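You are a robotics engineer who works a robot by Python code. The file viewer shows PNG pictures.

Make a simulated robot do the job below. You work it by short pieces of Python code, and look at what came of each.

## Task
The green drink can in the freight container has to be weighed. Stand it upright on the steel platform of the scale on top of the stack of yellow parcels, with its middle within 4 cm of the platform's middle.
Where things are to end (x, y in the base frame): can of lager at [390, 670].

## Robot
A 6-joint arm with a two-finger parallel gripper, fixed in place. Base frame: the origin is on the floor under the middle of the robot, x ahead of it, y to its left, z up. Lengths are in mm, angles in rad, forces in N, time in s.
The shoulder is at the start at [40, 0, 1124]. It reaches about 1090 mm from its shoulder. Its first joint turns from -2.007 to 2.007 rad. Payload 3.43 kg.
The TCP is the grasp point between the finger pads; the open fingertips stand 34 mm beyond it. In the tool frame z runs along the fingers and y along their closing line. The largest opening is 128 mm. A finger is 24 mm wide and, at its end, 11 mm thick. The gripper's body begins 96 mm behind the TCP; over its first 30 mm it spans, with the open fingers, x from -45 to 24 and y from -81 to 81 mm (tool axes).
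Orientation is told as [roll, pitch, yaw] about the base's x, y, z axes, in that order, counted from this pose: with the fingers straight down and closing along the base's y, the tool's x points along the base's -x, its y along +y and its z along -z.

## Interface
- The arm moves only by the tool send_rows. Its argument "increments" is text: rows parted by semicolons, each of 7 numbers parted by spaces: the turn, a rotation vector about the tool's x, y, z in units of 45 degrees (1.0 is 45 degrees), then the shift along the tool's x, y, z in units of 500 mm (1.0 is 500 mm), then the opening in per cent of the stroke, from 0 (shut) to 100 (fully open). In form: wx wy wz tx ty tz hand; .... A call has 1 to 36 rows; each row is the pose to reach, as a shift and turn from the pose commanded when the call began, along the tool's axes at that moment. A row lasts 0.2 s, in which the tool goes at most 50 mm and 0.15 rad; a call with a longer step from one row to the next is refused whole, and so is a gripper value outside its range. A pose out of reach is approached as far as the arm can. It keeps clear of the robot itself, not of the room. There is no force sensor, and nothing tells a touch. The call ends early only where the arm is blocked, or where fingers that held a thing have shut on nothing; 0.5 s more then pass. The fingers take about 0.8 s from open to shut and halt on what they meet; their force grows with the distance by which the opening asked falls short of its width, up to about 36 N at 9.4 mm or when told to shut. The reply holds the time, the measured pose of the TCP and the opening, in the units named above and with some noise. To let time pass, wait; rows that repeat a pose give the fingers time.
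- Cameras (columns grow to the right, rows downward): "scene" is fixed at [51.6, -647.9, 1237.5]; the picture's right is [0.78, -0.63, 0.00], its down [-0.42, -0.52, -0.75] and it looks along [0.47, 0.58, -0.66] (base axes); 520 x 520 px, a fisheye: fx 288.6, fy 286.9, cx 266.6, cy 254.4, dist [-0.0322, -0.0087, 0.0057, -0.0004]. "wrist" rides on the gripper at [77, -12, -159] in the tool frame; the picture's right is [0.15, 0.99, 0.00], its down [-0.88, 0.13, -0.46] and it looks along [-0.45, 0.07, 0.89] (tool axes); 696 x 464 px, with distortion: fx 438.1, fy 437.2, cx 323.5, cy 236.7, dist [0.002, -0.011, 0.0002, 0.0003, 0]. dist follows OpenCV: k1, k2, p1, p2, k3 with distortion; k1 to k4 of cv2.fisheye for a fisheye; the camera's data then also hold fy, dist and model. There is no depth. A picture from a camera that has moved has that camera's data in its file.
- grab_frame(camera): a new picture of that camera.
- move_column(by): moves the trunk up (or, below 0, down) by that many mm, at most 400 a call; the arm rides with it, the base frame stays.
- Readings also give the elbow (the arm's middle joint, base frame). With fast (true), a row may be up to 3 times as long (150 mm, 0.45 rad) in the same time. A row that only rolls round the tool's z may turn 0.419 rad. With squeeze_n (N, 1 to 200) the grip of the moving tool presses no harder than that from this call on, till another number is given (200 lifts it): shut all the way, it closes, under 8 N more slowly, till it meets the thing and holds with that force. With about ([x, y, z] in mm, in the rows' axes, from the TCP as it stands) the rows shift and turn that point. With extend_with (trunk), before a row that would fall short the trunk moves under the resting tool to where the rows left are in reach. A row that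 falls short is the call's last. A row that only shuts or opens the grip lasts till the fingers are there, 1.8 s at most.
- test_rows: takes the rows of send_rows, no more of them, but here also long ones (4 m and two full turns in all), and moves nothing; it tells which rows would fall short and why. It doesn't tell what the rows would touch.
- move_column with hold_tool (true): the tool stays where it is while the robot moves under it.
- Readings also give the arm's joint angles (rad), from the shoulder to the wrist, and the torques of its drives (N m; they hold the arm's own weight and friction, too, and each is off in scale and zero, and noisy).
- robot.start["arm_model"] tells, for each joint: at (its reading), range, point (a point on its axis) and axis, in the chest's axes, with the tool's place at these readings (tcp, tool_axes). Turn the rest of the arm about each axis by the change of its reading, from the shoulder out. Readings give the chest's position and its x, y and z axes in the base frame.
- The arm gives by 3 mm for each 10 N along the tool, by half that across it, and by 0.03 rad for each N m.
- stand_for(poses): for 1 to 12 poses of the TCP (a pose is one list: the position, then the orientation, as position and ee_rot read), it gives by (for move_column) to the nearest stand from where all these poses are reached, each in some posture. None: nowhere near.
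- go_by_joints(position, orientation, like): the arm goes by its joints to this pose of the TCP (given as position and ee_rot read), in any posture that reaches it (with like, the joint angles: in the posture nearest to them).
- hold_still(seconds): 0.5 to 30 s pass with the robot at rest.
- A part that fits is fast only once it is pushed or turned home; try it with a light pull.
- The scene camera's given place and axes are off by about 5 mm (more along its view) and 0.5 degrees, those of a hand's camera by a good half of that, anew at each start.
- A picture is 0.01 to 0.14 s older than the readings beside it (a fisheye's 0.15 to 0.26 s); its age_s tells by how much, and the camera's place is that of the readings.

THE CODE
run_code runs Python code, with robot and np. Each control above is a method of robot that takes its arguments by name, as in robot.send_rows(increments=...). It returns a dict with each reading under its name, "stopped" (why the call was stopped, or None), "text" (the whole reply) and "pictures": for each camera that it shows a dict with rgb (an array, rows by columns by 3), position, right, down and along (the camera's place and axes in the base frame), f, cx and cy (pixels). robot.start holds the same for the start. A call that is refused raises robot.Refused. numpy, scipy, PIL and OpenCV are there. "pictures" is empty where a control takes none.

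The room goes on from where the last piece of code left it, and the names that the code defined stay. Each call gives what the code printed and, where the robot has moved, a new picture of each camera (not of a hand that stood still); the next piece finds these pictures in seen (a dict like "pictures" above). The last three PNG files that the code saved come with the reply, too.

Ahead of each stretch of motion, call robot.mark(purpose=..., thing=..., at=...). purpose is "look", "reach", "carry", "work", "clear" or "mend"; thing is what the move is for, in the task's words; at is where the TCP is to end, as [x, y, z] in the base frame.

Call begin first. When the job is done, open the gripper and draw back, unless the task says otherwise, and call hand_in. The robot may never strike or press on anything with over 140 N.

Request:
begin()

```text
The code runs in /workdir/runs/start0.
time_s: 0.0
position: [348.5, 179.4, 1127.2]
ee_rot: [0.002, 0.0, 0.0]
finger_gap: 128.0
joint angles: [-0.525, -0.168, 0.0, 2.246, 0.0, 1.065, 0.525]
joint torques: [0.25, -8.17, -0.91, -10.13, -0.03, -0.1, -0.07]
elbow: [14.0, -13.6, 1543.9]
trunk travel left (down, up): [-639.0, 151.0]
chest position: [40.5, -0.1, 1123.7]
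chest axes: [[1.0, 0.0, 0.0], [0.0, 1.0, 0.0], [0.0, 0.0, 1.0]]
at 0 s; pictures: scene, wrist
```

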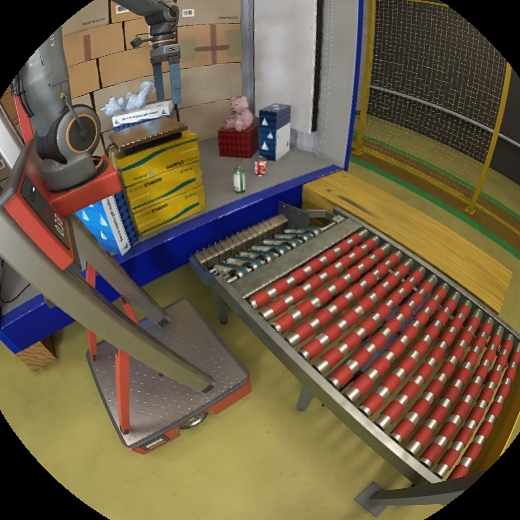

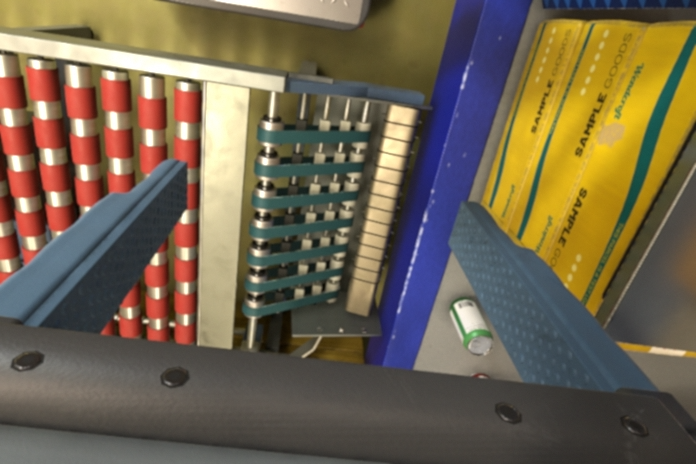

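```python
import cv2, json
from PIL import Image
s=robot.start
print({k:v for k,v in s.items() if k not in('pictures',)})
for c,p in s['pictures'].items():
    print(c,{k:v for k,v in p.items() if k!='rgb'})
im=Image.fromarray(s['pictures']['scene']['rgb'])
im.crop((80,40,320,260)).resize((1200,1100),Image.BICUBIC).save('a.png')
im=Image.fromarray(s['pictures']['wrist']['rgb'])
im.crop((400,140,696,420)).resize((1184,1120),Image.BICUBIC).save('b.png')
```

```text
{'stopped': None, 'text': 'time_s: 0.0\nposition: [348.5, 179.4, 1127.2]\nee_rot: [0.002, 0.0, 0.0]\nfinger_gap: 128.0\njoint angles: [-0.525, -0.168, 0.0, 2.246, 0.0, 1.065, 0.525]\njoint torques: [0.25, -8.17, -0.91, -10.13, -0.03, -0.1, -0.07]\nelbow: [14.0, -13.6, 1543.9]\ntrunk travel left (down, up): [-639.0, 151.0]\nchest position: [40.5, -0.1, 1123.7]\nchest axes: [[1.0, 0.0, 0.0], [0.0, 1.0, 0.0], [0.0, 0.0, 1.0]]', 'time_s': 0.0, 'position': [348.5, 179.4, 1127.2], 'ee_rot': [0.002, 0.0, 0.0], 'finger_gap': 128.0, 'joint angles': [-0.525, -0.168, 0.0, 2.246, 0.0, 1.065, 0.525], 'joint torques': [0.25, -8.17, -0.91, -10.13, -0.03, -0.1, -0.07], 'elbow': [14.0, -13.6, 1543.9], 'trunk travel left (down, up)': [-639.0, 151.0], 'chest position': [40.5, -0.1, 1123.7], 'chest axes': [[1.0, 0.0, 0.0], [0.0, 1.0, 0.0], [0.0, 0.0, 1.0]], 'arm_model': {'at': [-0.52552, -0.1679, 0.0, 2.24537, 0.0, 1.06395, 0.52534], 'range': [[-1.95477, 1.95477], [-0.31416, 2.70526], [0.0, 0.0], [0.03491, 2.56563], [-2.86234, 2.86234], [-2.00713, 2.00713], [-3.00197, 3.00197]], 'point': [[0.0, 0.0, -99.9], [0.0, 0.0, 0.1], [-18.2, -10.6, 124.3], [-25.7, -15.0, 421.1], [93.2, 54.0, 391.7], [309.2, 179.3, 253.1], [309.2, 179.3, 183.1]], 'axis': [[0.0, 0.0, -1.0], [-0.5016, 0.8651, 0.0], [0.0, 0.0, 0.0], [-0.5016, 0.8651, 0.0], [0.7563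, 0.4386, -0.4854], [-0.5016, 0.8651, 0.0], [0.0, 0.0, -1.0]], 'slides': [False, False, False, False, False, False, False], 'tcp': [309.2, 179.3, 2.1], 'tool_axes': [[-1.0, -0.0001, 0.0], [-0.0001, 1.0, 0.0], [0.0, 0.0, -1.0]]}}
scene {'position': array([  51.6, -647.9, 1237.5]), 'right': array([ 0.7793, -0.6266,  0.    ]), 'down': array([-0.4154, -0.5166, -0.7487]), 'along': array([ 0.4692,  0.5835, -0.6629]), 'f': 288.6, 'cx': 266.6, 'cy': 254.4, 'fy': 286.9, 'dist': array([-0.0322, -0.0087,  0.0057, -0.0004]), 'model': 'fisheye', 'age_s': 0.183}
wrist {'position': array([ 272.5,  166.9, 1285.2]), 'right': array([-0.1453,  0.9894,  0.0022]), 'down': array([0.8808, 0.1283, 0.4557]), 'along': array([ 0.4506,  0.068 , -0.8901]), 'f': 438.1, 'cx': 323.5, 'cy': 236.7, 'fy': 437.2, 'dist': array([ 0.002 , -0.011 ,  0.0002,  0.0003,  0.    ]), 'model': 'radial', 'age_s': 0.048}
at 0 s; pictures: a.png, b.png
```

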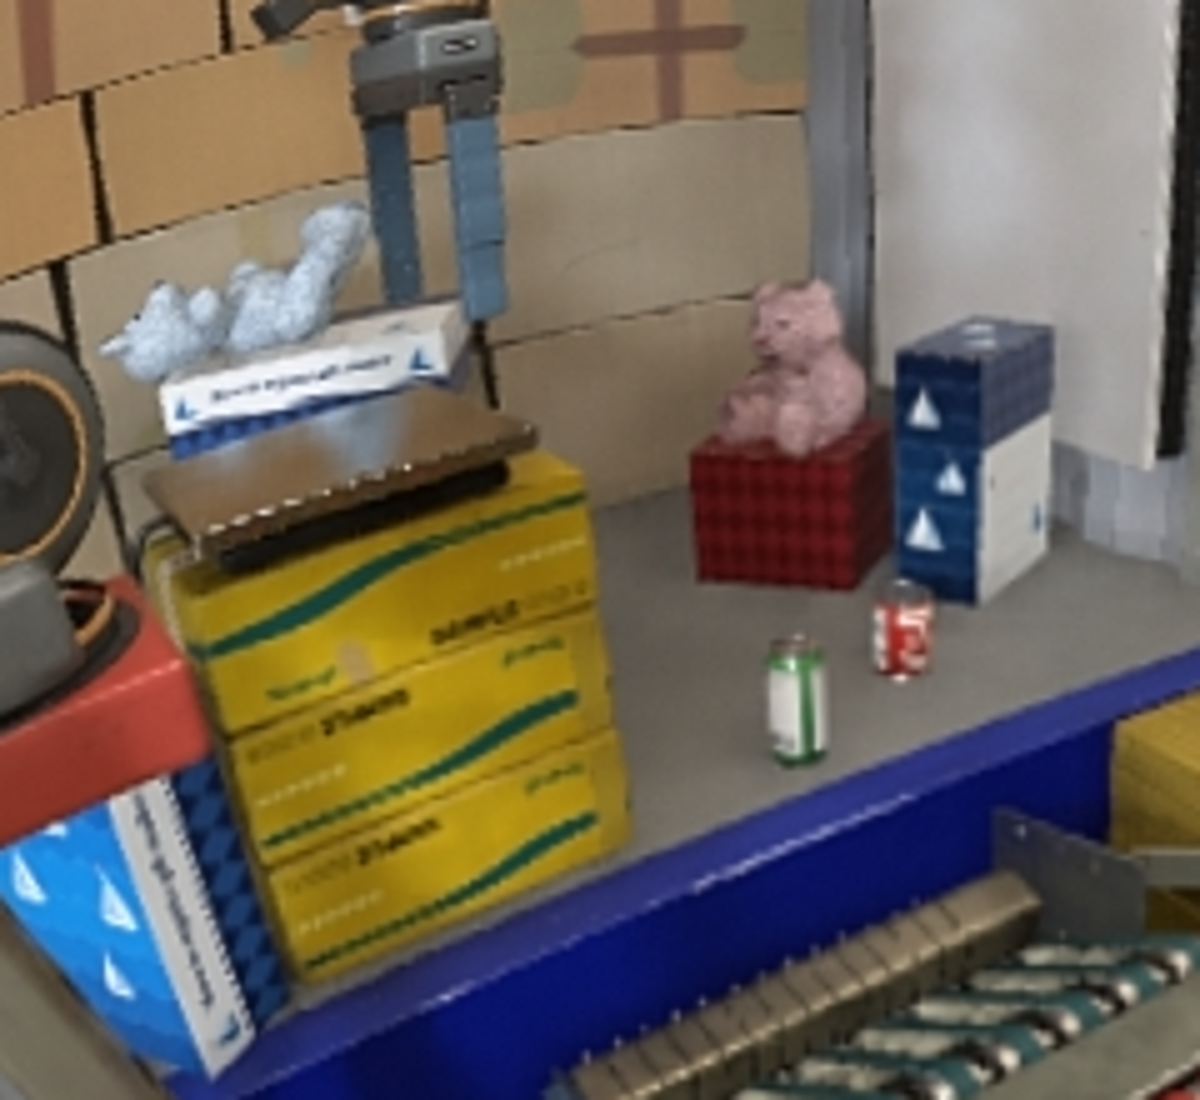

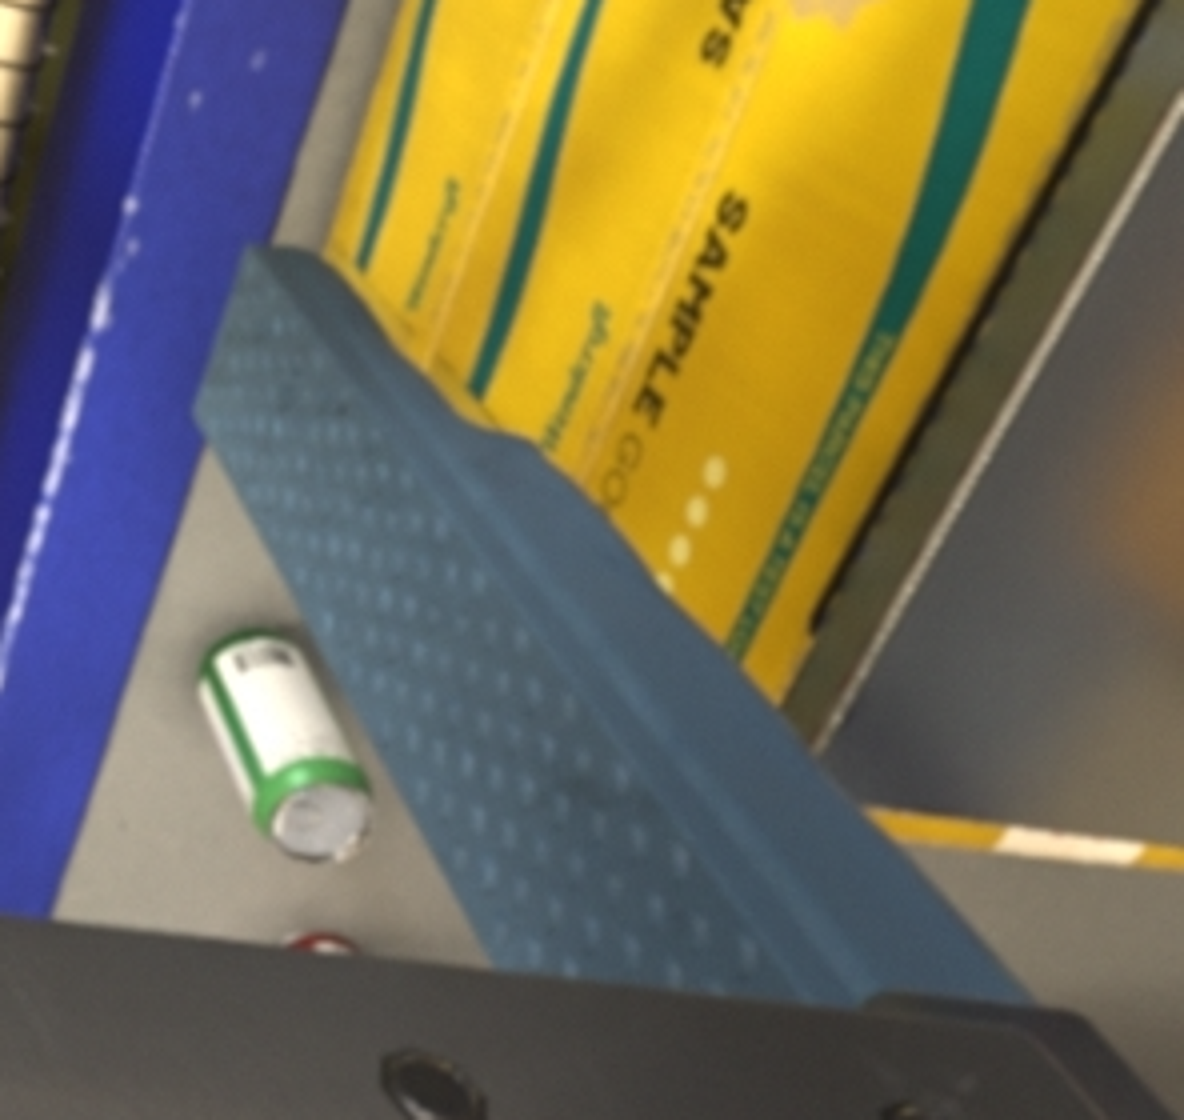

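```python
from scipy.spatial.transform import Rotation as Rot
def ray(p,u,v):
    K=np.array([[p['f'],0,p['cx']],[0,p['fy'],p['cy']],[0,0,1.]])
    pt=np.array([[[u,v]]],float)
    if p['model']=='fisheye': n=cv2.fisheye.undistortPoints(pt,K,np.array(p['dist'],float))[0,0]
    else: n=cv2.undistortPoints(pt,K,np.array(p['dist'],float))[0,0]
    d=n[0]*np.array(p['right'])+n[1]*np.array(p['down'])+np.array(p['along'])
    return np.array(p['position'],float),d/np.linalg.norm(d)
def proj(p,X):
    X=np.atleast_2d(np.array(X,float))
    K=np.array([[p['f'],0,p['cx']],[0,p['fy'],p['cy']],[0,0,1.]])
    R=np.array([p['right'],p['down'],p['along']])
    c=(X-p['position'])@R.T
    if p['model']=='fisheye': return cv2.fisheye.projectPoints(c.reshape(-1,1,3),np.zeros(3),np.zeros(3),K,np.array(p['dist'],float))[0].reshape(-1,2)
    return cv2.projectPoints(c.reshape(-1,1,3),np.zeros(3),np.zeros(3),K,np.array(p['dist'],float))[0].reshape(-1,2)
def tri(*rs):
    A=np.zeros((3,3));b=np.zeros(3)
    for o,d in rs:
        M=np.eye(3)-np.outer(d,d);A+=M;b+=M@o
    X=np.linalg.solve(A,b)
    return X.round(1),[round(float(np.linalg.norm(np.cross(X-o,d))),1) for o,d in rs]
def atz(r,z):
    o,d=r;return (o+d*(z-o[2])/d[2]).round(1)
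S0=s['pictures']['scene'];W0=s['pictures']['wrist']
sa=lambda x,y:ray(S0,(x+.5)/5-.5+80,(y+.5)/5-.5+40)
wb=lambda x,y:ray(W0,(x+.5)/4-.5+400,(y+.5)/4-.5+140)
print('top',tri(sa(797,645),wb(320,820)))
print('bot',tri(sa(799,750),wb(255,672)))
print('scale corner',tri(sa(538,428),wb(800,795)))
for z in(300,350,400):print(z,atz(sa(799,750),z),atz(wb(255,672),z),atz(sa(902,665),z),atz(sa(632,842),z),atz(sa(303,990),z))
print(proj(S0,[[390,670,z] for z in (700,750,800,850,900)]))
# average frames
fs=[robot.grab_frame(camera='scene')['pictures']['scene']['rgb'].astype(float) for i in range(8)]
SA=np.mean(fs,0).astype(np.uint8)
Image.fromarray(SA).crop((90,90,210,180)).resize((1200,900),Image.BICUBIC).save('a.png')
Image.fromarray(SA).crop((210,140,290,210)).resize((1120,980),Image.BICUBIC).save('b.png')
Image.fromarray(SA).resize((1300,1300),Image.BICUBIC).save('c.png')
```

```text
top (array([837.2, 576.5, 581.6]), [5.5, 5.5])
bot (array([838.6, 582.8, 446.5]), [3.1, 3.1])
scale corner (array([538.2, 505. , 918.8]), [1.5, 1.5])
300 [989.2 812.4 300. ] [933.4 655.6 300. ] [1264.7  940.4  300. ] [696.  752.2 300. ] [245.3 741.3 300. ]
350 [939.2 734.5 350. ] [899.8 630.8 350. ] [1200.   855.7  350. ] [661.6 677.5 350. ] [235.  667.2 350. ]
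400 [889.2 656.6 400. ] [866.3 606.  400. ] [1135.3  771.   400. ] [627.2 602.8 400. ] [224.7 593.1 400. ]
[[151.94906943 169.44320035]
 [150.15378675 160.4031704 ]
 [148.39724918 151.15925563]
 [146.68867838 141.72781673]
 [145.03750087 132.12786265]]
at 0 s; pictures: a.png, b.png, c.png
```

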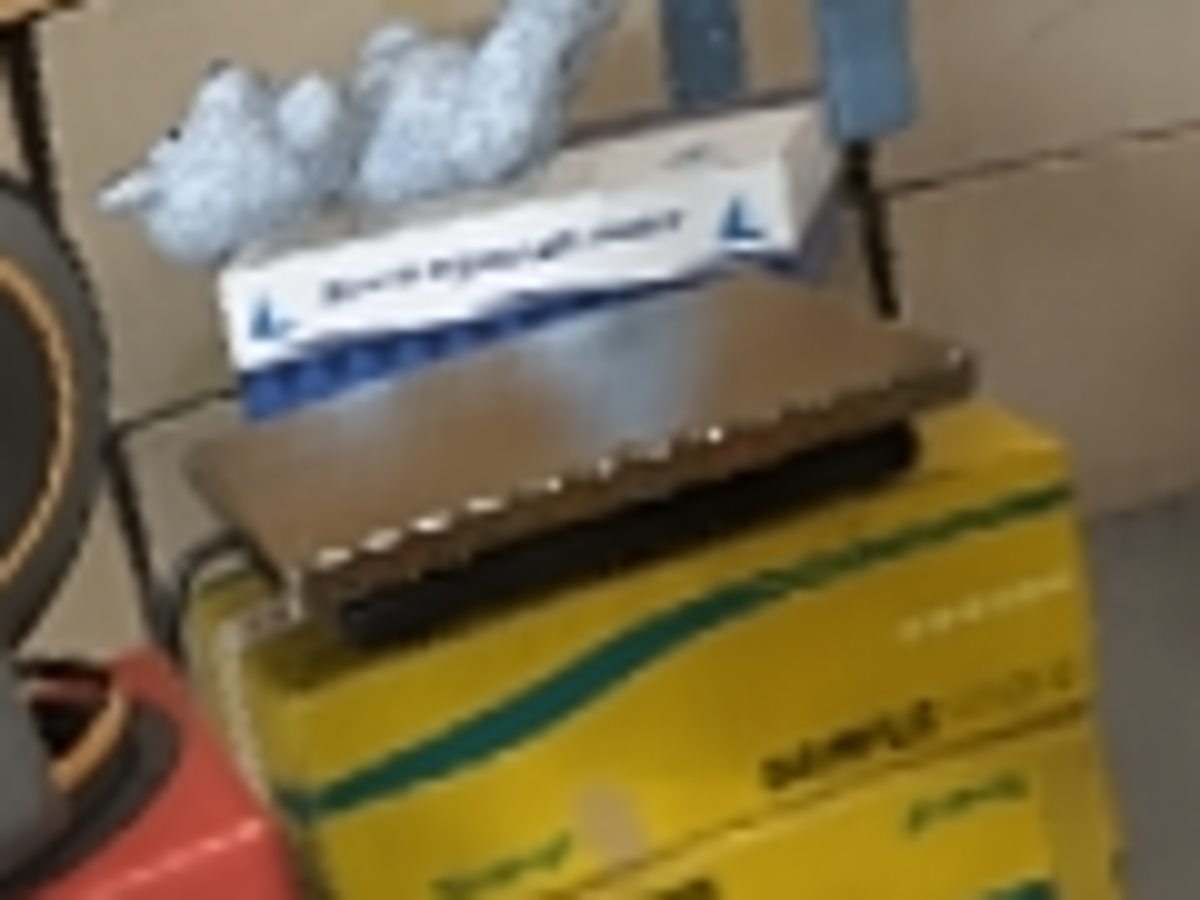

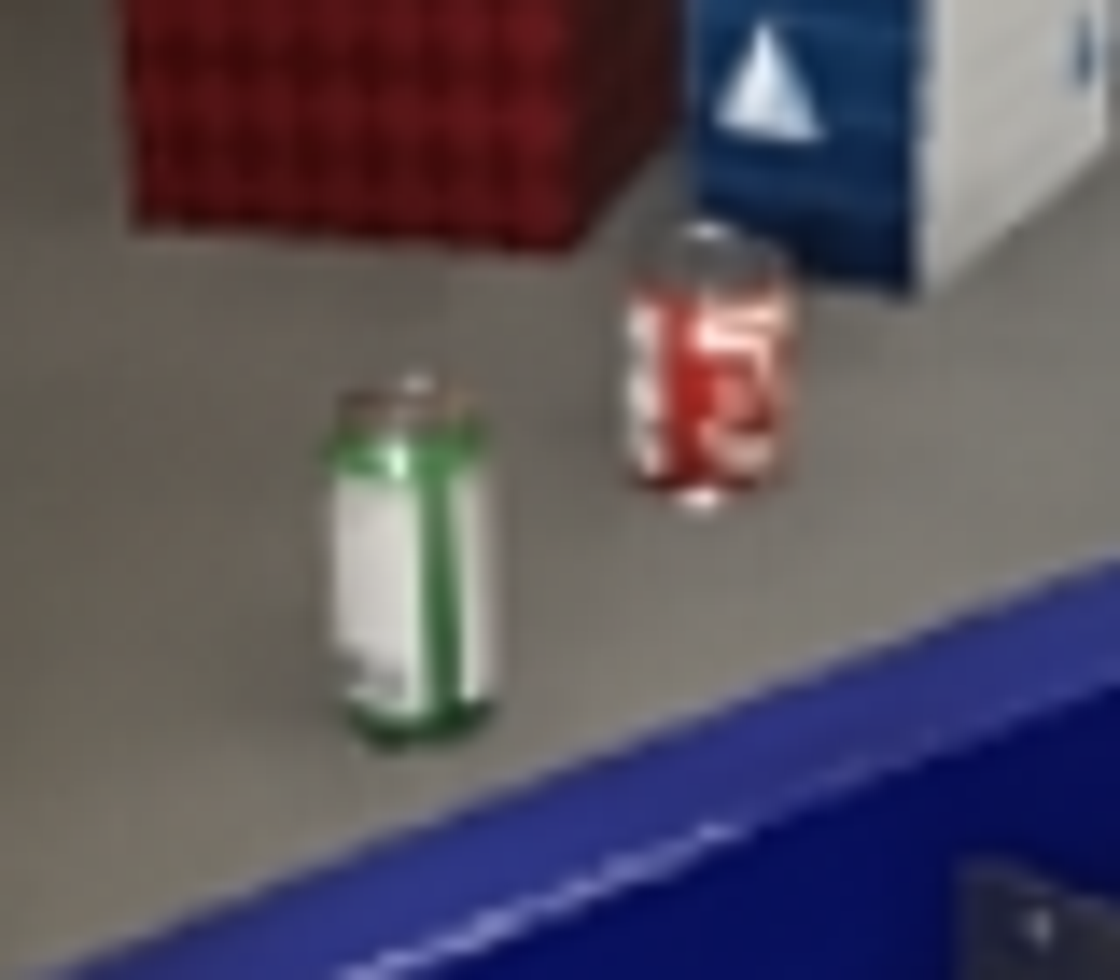

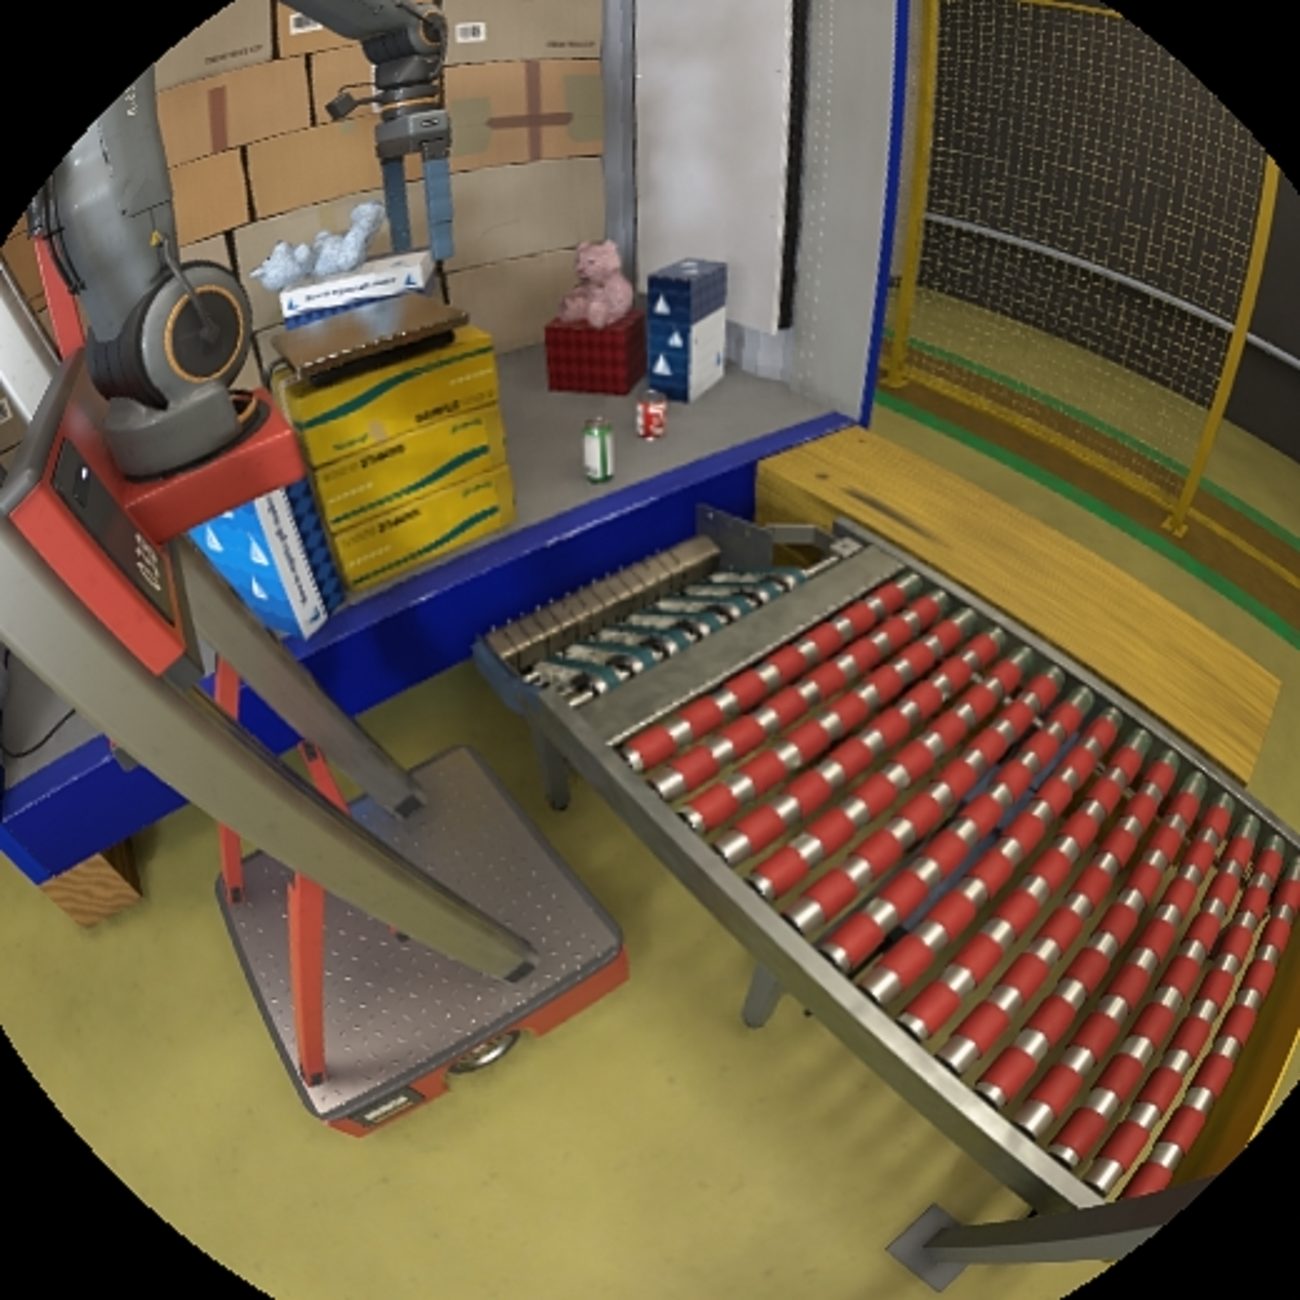

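```python
sb=lambda x,y:ray(S0,(x+.5)/10-.5+90,(y+.5)/10-.5+90)
cs=[(295,570),(972,355),(770,272),(182,452)]
for z in (890,900,910,920):
    P=np.array([atz(sb(*c),z) for c in cs]);print(z,P[:,:2].tolist(),P.mean(0),np.linalg.norm(P-np.roll(P,1,0),axis=1).round())
print('stack top corner',[atz(sb(1065,445),z) for z in (820,840,860)], 'bottom',atz(sa(632,842),435),atz(sa(303,990),435))
print('red',atz(sa(902,665),435))
def Rtool(az,dn):
    az=np.radians(az);dn=np.radians(dn)
    z=np.array([np.cos(az)*np.cos(dn),np.sin(az)*np.cos(dn),-np.sin(dn)]);y=np.array([-np.sin(az),np.cos(az),0]);return np.c_[np.cross(y,z),y,z]
R0=np.diag([-1.,1,-1])
def rpy(R): return Rot.from_matrix(R@R0.T).as_euler('xyz')
def Rof(e): return Rot.from_euler('xyz',e).as_matrix()@R0
for az,dn in [(40,35),(50,35),(55,30),(60,30),(60,25),(65,25)]:
    R=Rtool(az,dn);e=rpy(R).round(4).tolist()
    g=np.array([838,580,530.]);w=g-251*R[:,2]
    poses=[g.tolist()+e,(g-130*R[:,2]).tolist()+e,[390,670,1050]+e]
    try: print(az,dn,w.round(),np.hypot(w[0]-40,w[1]).round(),robot.stand_for(poses=poses)['text'])
    except Exception as ex: print(ex)
Image.fromarray(W0['rgb']).resize((1392,928),Image.BICUBIC).save('a.png')
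Image.fromarray(SA).crop((100,0,220,120)).resize((1080,1080),Image.BICUBIC).save('b.png')
```

```text
890 [[243.9, 607.5], [584.3, 615.8], [593.8, 920.1], [244.7, 929.7]] [416.675 768.275 890.   ] [322. 341. 304. 349.]
900 [[238.4, 571.3], [569.0, 579.4], [578.2, 875.0], [239.2, 884.3]] [406.2 727.5 900. ] [313. 331. 296. 339.]
910 [[232.9, 535.2], [553.6, 543.0], [562.6, 829.9], [233.6, 838.9]] [395.675 686.75  910.   ] [304. 321. 287. 329.]
920 [[227.3, 499.1], [538.3, 506.7], [547.0, 784.8], [228.1, 793.5]] [385.175 646.025 920.   ] [294. 311. 278. 319.]
stack top corner [array([643.7, 649.9, 820. ]), array([615.3, 587.7, 840. ]), array([586.9, 525.5, 860. ])] bottom [603.2 550.6 435. ] [217.4 541.3 435. ]
red [1090.   711.7  435. ]
40 35 [680. 448. 674.] 782.0 by: -300.0
50 35 [706. 422. 674.] 789.0 by: -300.0
55 30 [713. 402. 656.] 784.0 by: -400.0
60 30 [729. 392. 656.] 793.0 by: -400.0
60 25 [724. 383. 636.] 784.0 by: -400.0
65 25 [742. 374. 636.] 795.0 by: -400.0
at 0 s; pictures: scene, wrist, a.png, b.png
```

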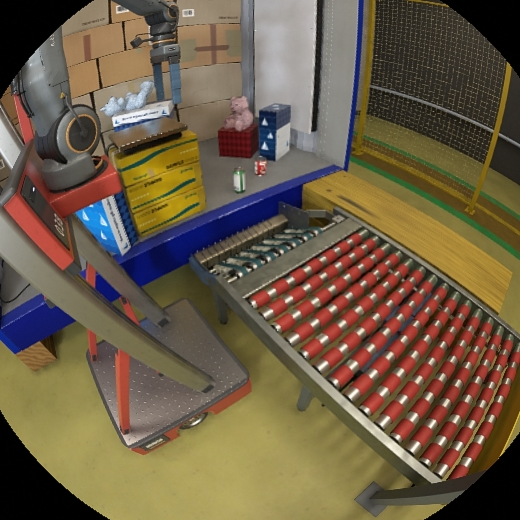

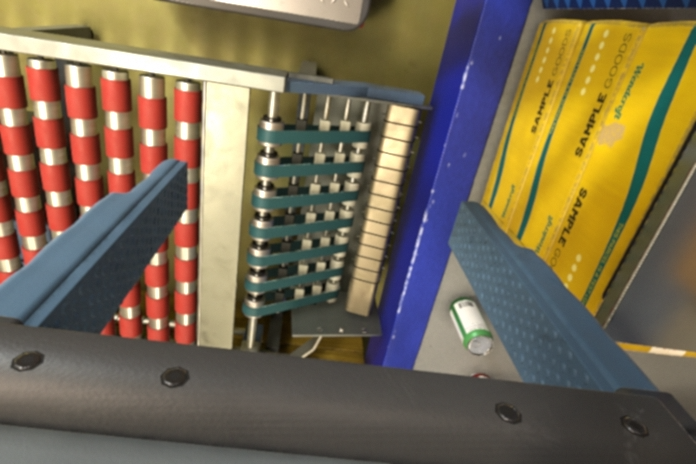

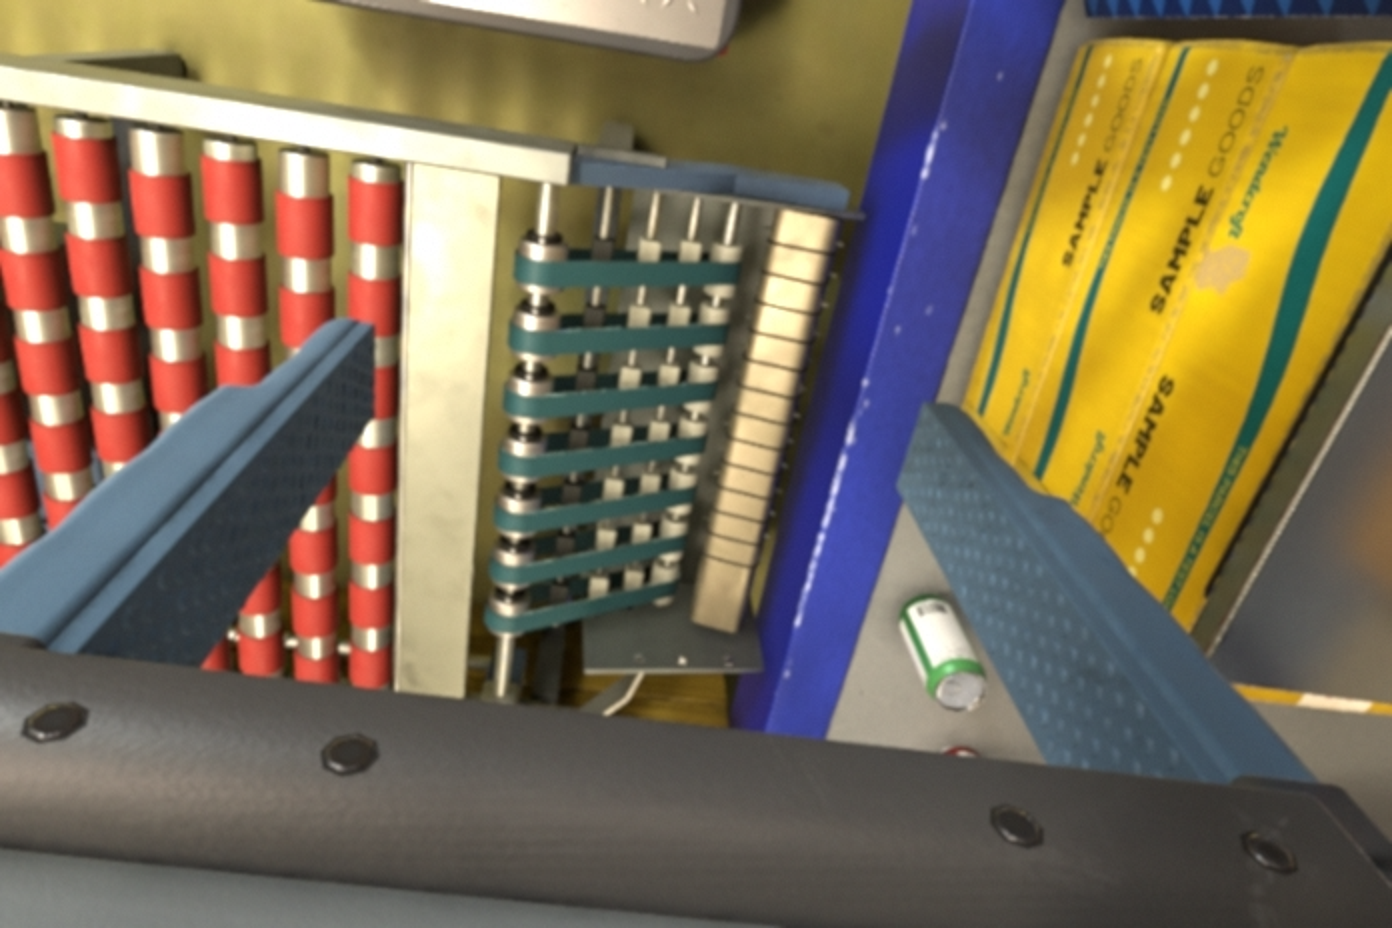

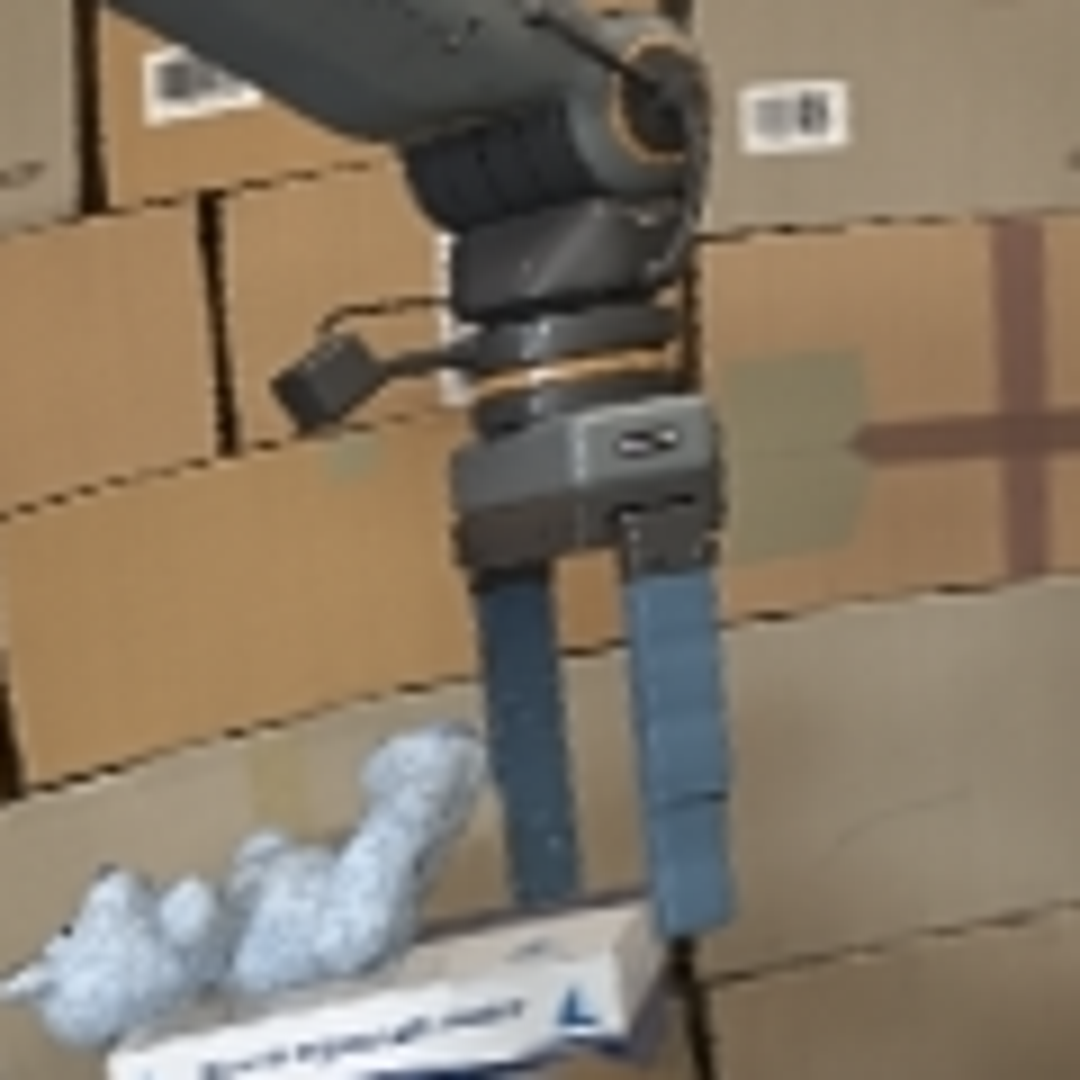

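```python
from scipy.optimize import least_squares
AM=s['arm_model']
def fk(q,chest):
    T=np.eye(4);pts=[]
    for i in range(7):
        a=np.array(AM['axis'][i]);p=np.array(AM['point'][i])
        pts.append(T[:3,:3]@p+T[:3,3]+chest)
        if np.linalg.norm(a)==0: continue
        R=Rot.from_rotvec(a/np.linalg.norm(a)*(q[i]-AM['at'][i])).as_matrix()
        M=np.eye(4);M[:3,:3]=R;M[:3,3]=p-R@p;T=T@M
    return T[:3,:3]@np.array(AM['tcp'])+T[:3,3]+chest,T[:3,:3]@np.array(AM['tool_axes']).T,np.array(pts)
def ik(P,R,q0,chest):
    def f(q):
        p,r,_=fk(q,chest);return np.r_[p-P,200*Rot.from_matrix(r@R.T).as_rotvec(),0.01*(q-q0)]
    r=least_squares(f,q0);return r.x,np.linalg.norm(r.fun[:6])
print('conveyor',tri(ray(W0,286,75),ray(S0,522/2.5,690/2.5)),'far plate',tri(ray(W0,381,335),ray(S0,697/2.5,505/2.5)))
np.set_printoptions(suppress=True,linewidth=170,precision=3)
for dz in (-350,-400):
  ch=np.array([40,0,1124.+dz])
  for az,dn in [(40,40),(45,40),(42,43),(45,43)]:
    R=Rtool(az,dn);g=np.array([838,580,535.]);q=np.array(AM['at']);print(dz,az,dn)
    for P,RR in [(g-150*Rtool(az,50)[:,2],R),(g,R),([390,670,1015],Rtool(62,dn))]:
        q,e=ik(np.array(P,float),RR,q,ch);print('   ',q,round(e,1),fk(q,ch)[2][5].round())
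    print(robot.stand_for(poses=[g.tolist()+rpy(R).tolist()])['text'])
```

```text
conveyor (array([377.2, 116.3, 416.9]), [8.0, 8.0]) far plate (array([1007. ,  430.1,  370. ]), [2.3, 2.3])
-350 40 40
    [-0.6    0.827 -0.     1.382  0.878  0.098 -0.939] 0.0 [617. 394. 811.]
    [-0.612  1.241 -0.     0.854  0.364  0.187 -0.413] 0.0 [691. 456. 696.]
    [-1.092  0.245  0.     1.412 -0.013  0.612  0.017] 0.0 [ 300.  500. 1176.]
by: -500.0
-350 45 40
    [-0.564  0.836 -0.     1.364 -2.014 -0.187  1.878] 0.0 [634. 376. 811.]
    [-0.591  1.25   0.     0.837 -2.476 -0.242  2.365] 0.0 [702. 444. 696.]
    [-1.092  0.245  0.     1.412 -3.155 -0.612  3.159] 0.0 [ 300.  500. 1176.]
by: -500.0
-350 42 43
    [-0.587  0.836  0.     1.337  0.61   0.187 -0.701] 0.0 [630. 393. 821.]
    [-0.605  1.26   0.     0.79   0.333  0.291 -0.408] 0.0 [702. 457. 706.]
    [-1.092  0.268  0.     1.358 -0.011  0.695  0.015] 0.0 [ 304.  508. 1186.]
by: -500.0
-350 45 43
    [-0.567  0.842 -0.     1.325  0.771  0.229 -0.908] 0.0 [640. 382. 821.]
    [-0.593  1.266 -0.     0.777  0.463  0.319 -0.575] 0.0 [708. 450. 706.]
    [-1.092  0.268  0.     1.358 -0.011  0.695  0.015] 0.0 [ 304.  508. 1186.]
by: -500.0
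-400 40 40
    [-0.6    0.765 -0.     1.363  0.487  0.162 -0.545] 0.0 [617. 394. 811.]
    [-0.612  1.167 -0.     0.878  0.288  0.235 -0.336] 0.0 [691. 456. 696.]
    [-1.092  0.254 -0.     1.281 -0.011  0.734  0.015] 0.0 [ 300.  500. 1176.]
by: -500.0
-400 45 40
    [-0.564  0.775 -0.     1.345 -2.326 -0.233  2.196] 0.0 [634. 376. 811.]
    [-0.591  1.175 -0.     0.861 -2.584 -0.283  2.476] 0.0 [702. 444. 696.]
    [-1.092  0.254 -0.     1.281 -3.153 -0.734  3.157] 0.0 [ 300.  500. 1176.]
by: -500.0
-400 42 43
    [-0.587  0.778  0.     1.314 -2.712 -0.257  2.624] 0.0 [630. 393. 821.]
    [-0.605  1.188  0.     0.811 -2.857 -0.34   2.785] 0.0 [702. 457. 706.]
    [-1.092  0.282 -0.     1.22  -3.151 -0.82   3.155] 0.0 [ 304.  508. 1186.]
by: -500.0
-400 45 43
    [-0.567  0.784  0.     1.302 -2.561 -0.293  2.43 ] 0.0 [640. 382. 821.]
    [-0.593  1.194  0.     0.798 -2.74  -0.365  2.631] 0.0 [708. 450. 706.]
    [-1.092  0.282  0.     1.22  -3.151 -0.82   3.155] 0.0 [ 304.  508. 1186.]
by: -500.0
at 0 s; pictures: scene, wrist
```

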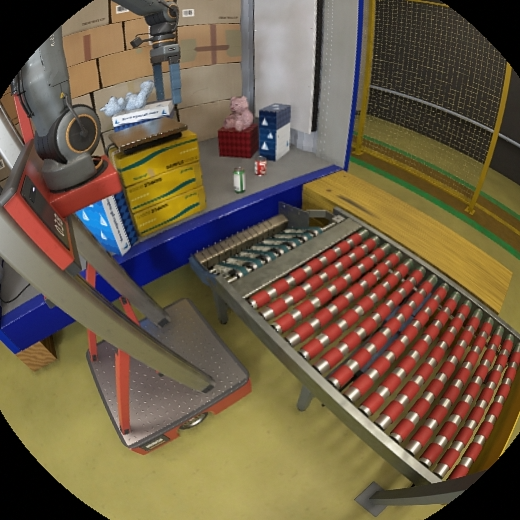

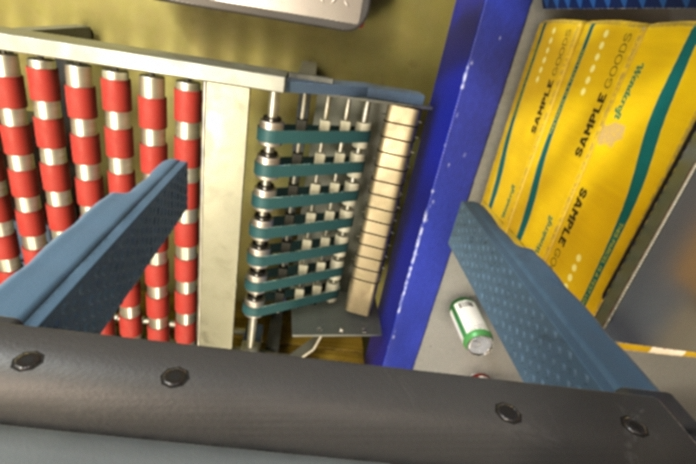

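```python
robot.mark(purpose="reach",thing="green drink can",at=[838,580,535])
r=robot.move_column(by=-400);print(r['text'])
```

```text
time_s: 5.3
position: [396.7, 180.3, 727.0]
ee_rot: [0.002, 0.0, 0.0]
finger_gap: 128.0
joint angles: [-0.634, -0.305, 0.0, 2.36, 0.0, 1.087, 0.634]
joint torques: [0.52, -3.82, -0.95, -10.51, 0.1, -0.04, -0.11]
elbow: [81.4, -50.5, 1138.2]
trunk travel left (down, up): [-239.0, 551.0]
chest position: [151.6, 0.2, 723.0]
chest axes: [[1.0, 0.0, -0.0001], [0.0, 1.0, 0.0], [0.0001, 0.0, 1.0]]
the hand was carried 47.0 mm aside
at 5 s; pictures: scene, wrist
```

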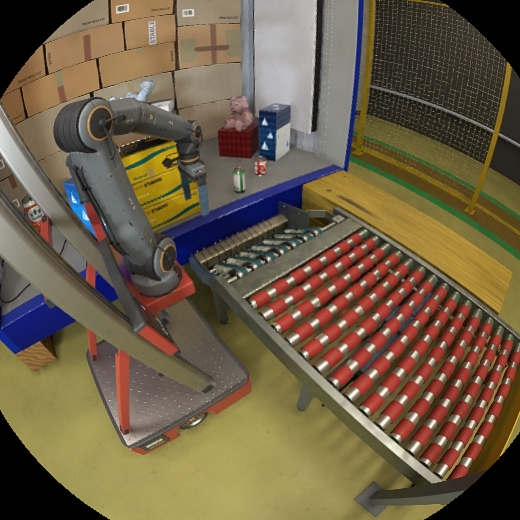

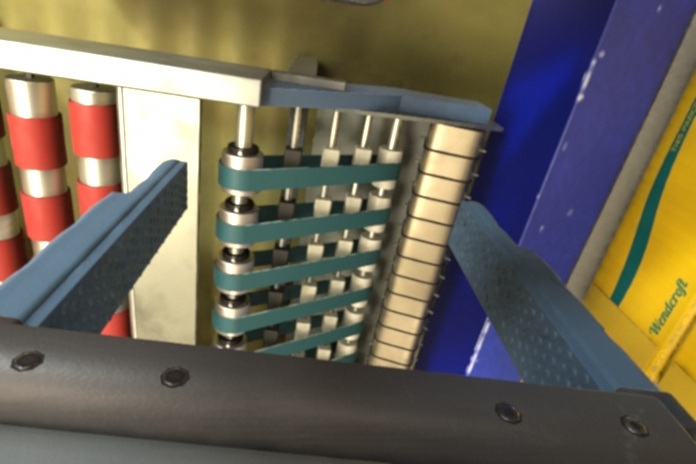

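```python
from scipy.spatial.transform import Slerp
from math import comb
W1=seen['wrist']
def meas(n=8):
    rs=[robot.grab_frame(camera='wrist') for i in range(n)]
    return rs
rs=meas(2);print(rs[0]['text'],rs[0].keys())
def bez(C,t):
    C=np.array(C,float);n=len(C)-1
    return sum(comb(n,i)*t**i*(1-t)**(n-i)*C[i] for i in range(n+1))
def prof(n,a=0.3):
    t=(np.arange(n*20)+.5)/(n*20);v=np.minimum(1,np.minimum(t,1-t)/a);v=np.sin(v*np.pi/2);c=np.cumsum(v);return (c/c[-1])[19::20]
def curve(C,Ra,Rb,n,a=0.3):
    tt=np.linspace(0,1,400);pp=np.array([bez(C,t) for t in tt]);L=np.r_[0,np.cumsum(np.linalg.norm(np.diff(pp,axis=0),axis=1))]
    sl=Slerp([0,1],Rot.from_matrix([Ra,Rb]))
    return [(bez(C,np.interp(u*L[-1],L,tt)),sl(min(u,1)).as_matrix()) for u in prof(n,a)]
def rows(path,Pc,Rc,hand):
    hs=np.broadcast_to(hand,len(path));out=[]
    for (P,R),h in zip(path,hs):
        w=Rot.from_matrix(Rc.T@R).as_rotvec()/(np.pi/4);t=Rc.T@(P-Pc)/500
        out.append(' '.join('%.5f'%v for v in np.r_[w,t])+' %.1f'%h)
    return '; '.join(out)
def sim(path,q,ch):
    q=np.array(q,float);pp=None
    for P,R in path:
        q,e=ik(P,R,q,np.array(ch));print(P.round(),q,round(e,1),fk(q,np.array(ch))[2][5].round(),None if pp is None else round(np.linalg.norm(P-pp)));pp=P
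Pc=np.array(r['position']);Rc=Rof([0,0,0])
Rg=Rtool(48,50);h=np.array([np.cos(np.radians(48)),np.sin(np.radians(48)),0])
pre=np.array([838,580,535.])-125*h+[0,0,90]
path=curve([Pc,Pc+[150,70,0],pre-100*h+[0,0,70],pre],Rc,Rg,15)
sim(path,r['joint angles'],r['chest position'])
print(robot.test_rows(increments=rows(path+[(np.array([838,580,530.]),Rg)],Pc,Rc,100))['text'])
```

```text
taken dict_keys(['stopped', 'text', 'taken', 'pictures'])
[403. 183. 727.] [-0.631 -0.294  0.     2.348 -0.002  1.077  0.62 ] 0.0 [401. 182. 978.] None
[422. 193. 727.] [-0.625 -0.259 -0.     2.321 -0.009  1.039  0.584] 0.0 [412. 188. 977.] 21
[449. 209. 726.] [-0.62  -0.206 -0.     2.281 -0.016  0.98   0.53 ] 0.0 [430. 199. 976.] 32
[482. 230. 723.] [-0.618 -0.141 -0.     2.231 -0.022  0.907  0.468] 0.0 [450. 213. 972.] 39
[516. 254. 720.] [-0.619 -0.071 -0.     2.178 -0.023  0.829  0.402] 0.0 [472. 228. 965.] 42
[548. 280. 715.] [-0.622 -0.    -0.     2.125 -0.02   0.751  0.334] 0.0 [493. 245. 957.] 42
[580. 307. 709.] [-0.626  0.071 -0.     2.071 -0.011  0.673  0.263] 0.0 [513. 262. 947.] 42
[610. 335. 701.] [-0.629  0.144 -0.     2.015  0.007  0.596  0.184] 0.0 [534. 279. 934.] 42
[639. 364. 692.] [-0.633  0.219 -0.     1.957  0.037  0.52   0.093] 0.0 [555. 296. 919.] 42
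[668. 393. 682.] [-0.636  0.296 -0.     1.897  0.085  0.446 -0.016] 0.0 [576. 313. 901.] 42
[695. 421. 669.] [-0.638  0.376 -0.     1.834  0.161  0.375 -0.153] 0.0 [597. 330. 881.] 42
[719. 448. 654.] [-0.639  0.455 -0.     1.772  0.272  0.313 -0.323] 0.0 [616. 346. 859.] 39
[738. 469. 640.] [-0.639  0.521 -0.     1.721  0.41   0.268 -0.508] 0.0 [633. 358. 838.] 32
[750. 483. 629.] [-0.639  0.566 -0.     1.687  0.532  0.242 -0.662] 0.0 [643. 365. 823.] 21
[754. 487. 625.] [-0.638  0.582 -0.     1.675  0.582  0.234 -0.723] 0.0 [646. 367. 817.] 7
every row is in reach
at 5 s; pictures: scene, wrist
```

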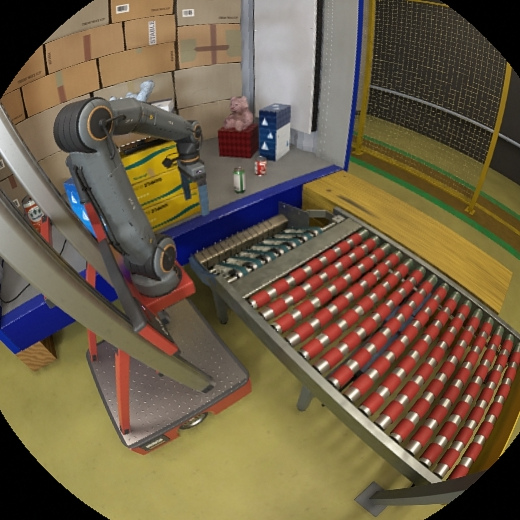

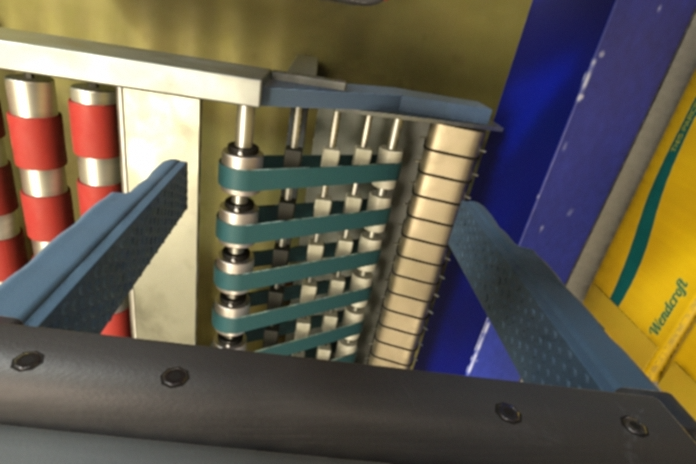

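```python
robot.mark(purpose="reach",thing="green drink can",at=pre.round().tolist())
r=robot.send_rows(increments=rows(path,Pc,Rc,100));print(r['text'],rpy(Rg))
```

```text
time_s: 8.7
position: [756.6, 484.2, 621.1]
ee_rot: [-0.004, -0.696, 0.835]
finger_gap: 128.0
joint angles: [-0.637, 0.588, 0.0, 1.674, 0.572, 0.23, -0.714]
joint torques: [-0.45, -29.06, -0.96, -10.0, 0.16, -0.85, -0.07]
elbow: [364.9, 160.2, 1049.6]
joints allow a turn about the tool's z of: [3.84, -2.269]
trunk travel left (down, up): [-239.0, 551.0]
chest position: [151.6, 0.3, 723.1]
chest axes: [[1.0, 0.0, -0.0001], [0.0, 1.0, -0.0001], [0.0001, 0.0001, 1.0]] [ 0.    -0.698  0.838]
at 9 s; pictures: scene, wrist
```

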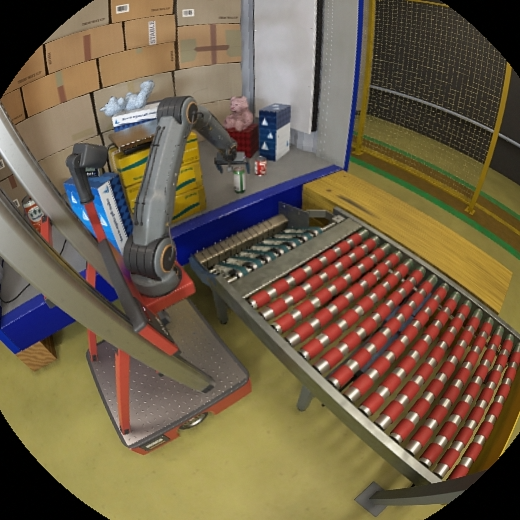

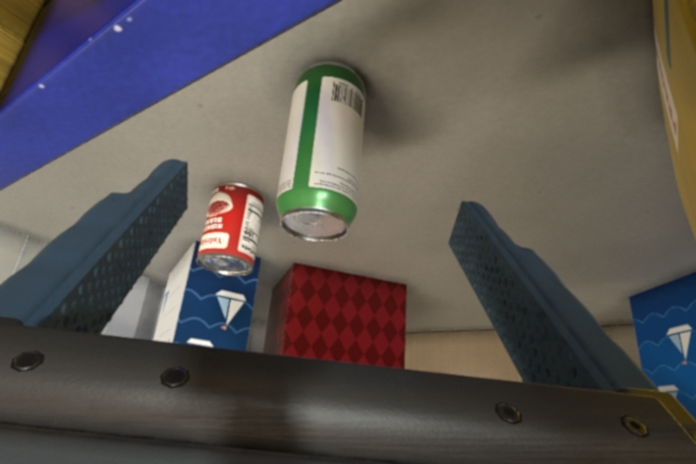

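```python
gs=[robot.grab_frame(camera='wrist')['pictures']['wrist'] for i in range(6)]
def avg(gs):
    p=dict(gs[0])
    for k in('position','right','down','along'):p[k]=np.mean([g[k] for g in gs],0)
    p['rgb']=np.mean([g['rgb'] for g in gs],0).astype(np.uint8);return p
print([g['position'] for g in gs])
W2=avg(gs)
print('expected cam',pre+Rg@np.array([77,-12,-159]))
print(tri(ray(W2,314.5,225),wb(320,820)),tri(ray(W2,314.5,225),wb(320,820),sa(797,645)))
Image.fromarray(W2['rgb']).crop((240,40,400,260)).resize((800,1100),Image.BICUBIC).save('a.png')
```

```text
[array([655.6, 359.1, 695.5]), array([655.6, 359.1, 695.5]), array([655.6, 359.1, 695.5]), array([655.6, 359.1, 695.5]), array([655.6, 359.1, 695.5]), array([655.6, 359.1, 695.5])]
expected cam [655.42  359.291 697.306]
(array([848.9, 590.6, 557.5]), [0.8, 0.8]) (array([842.7, 583. , 570.5]), [8.2, 2.7, 10.2])
at 9 s; pictures: a.png
```

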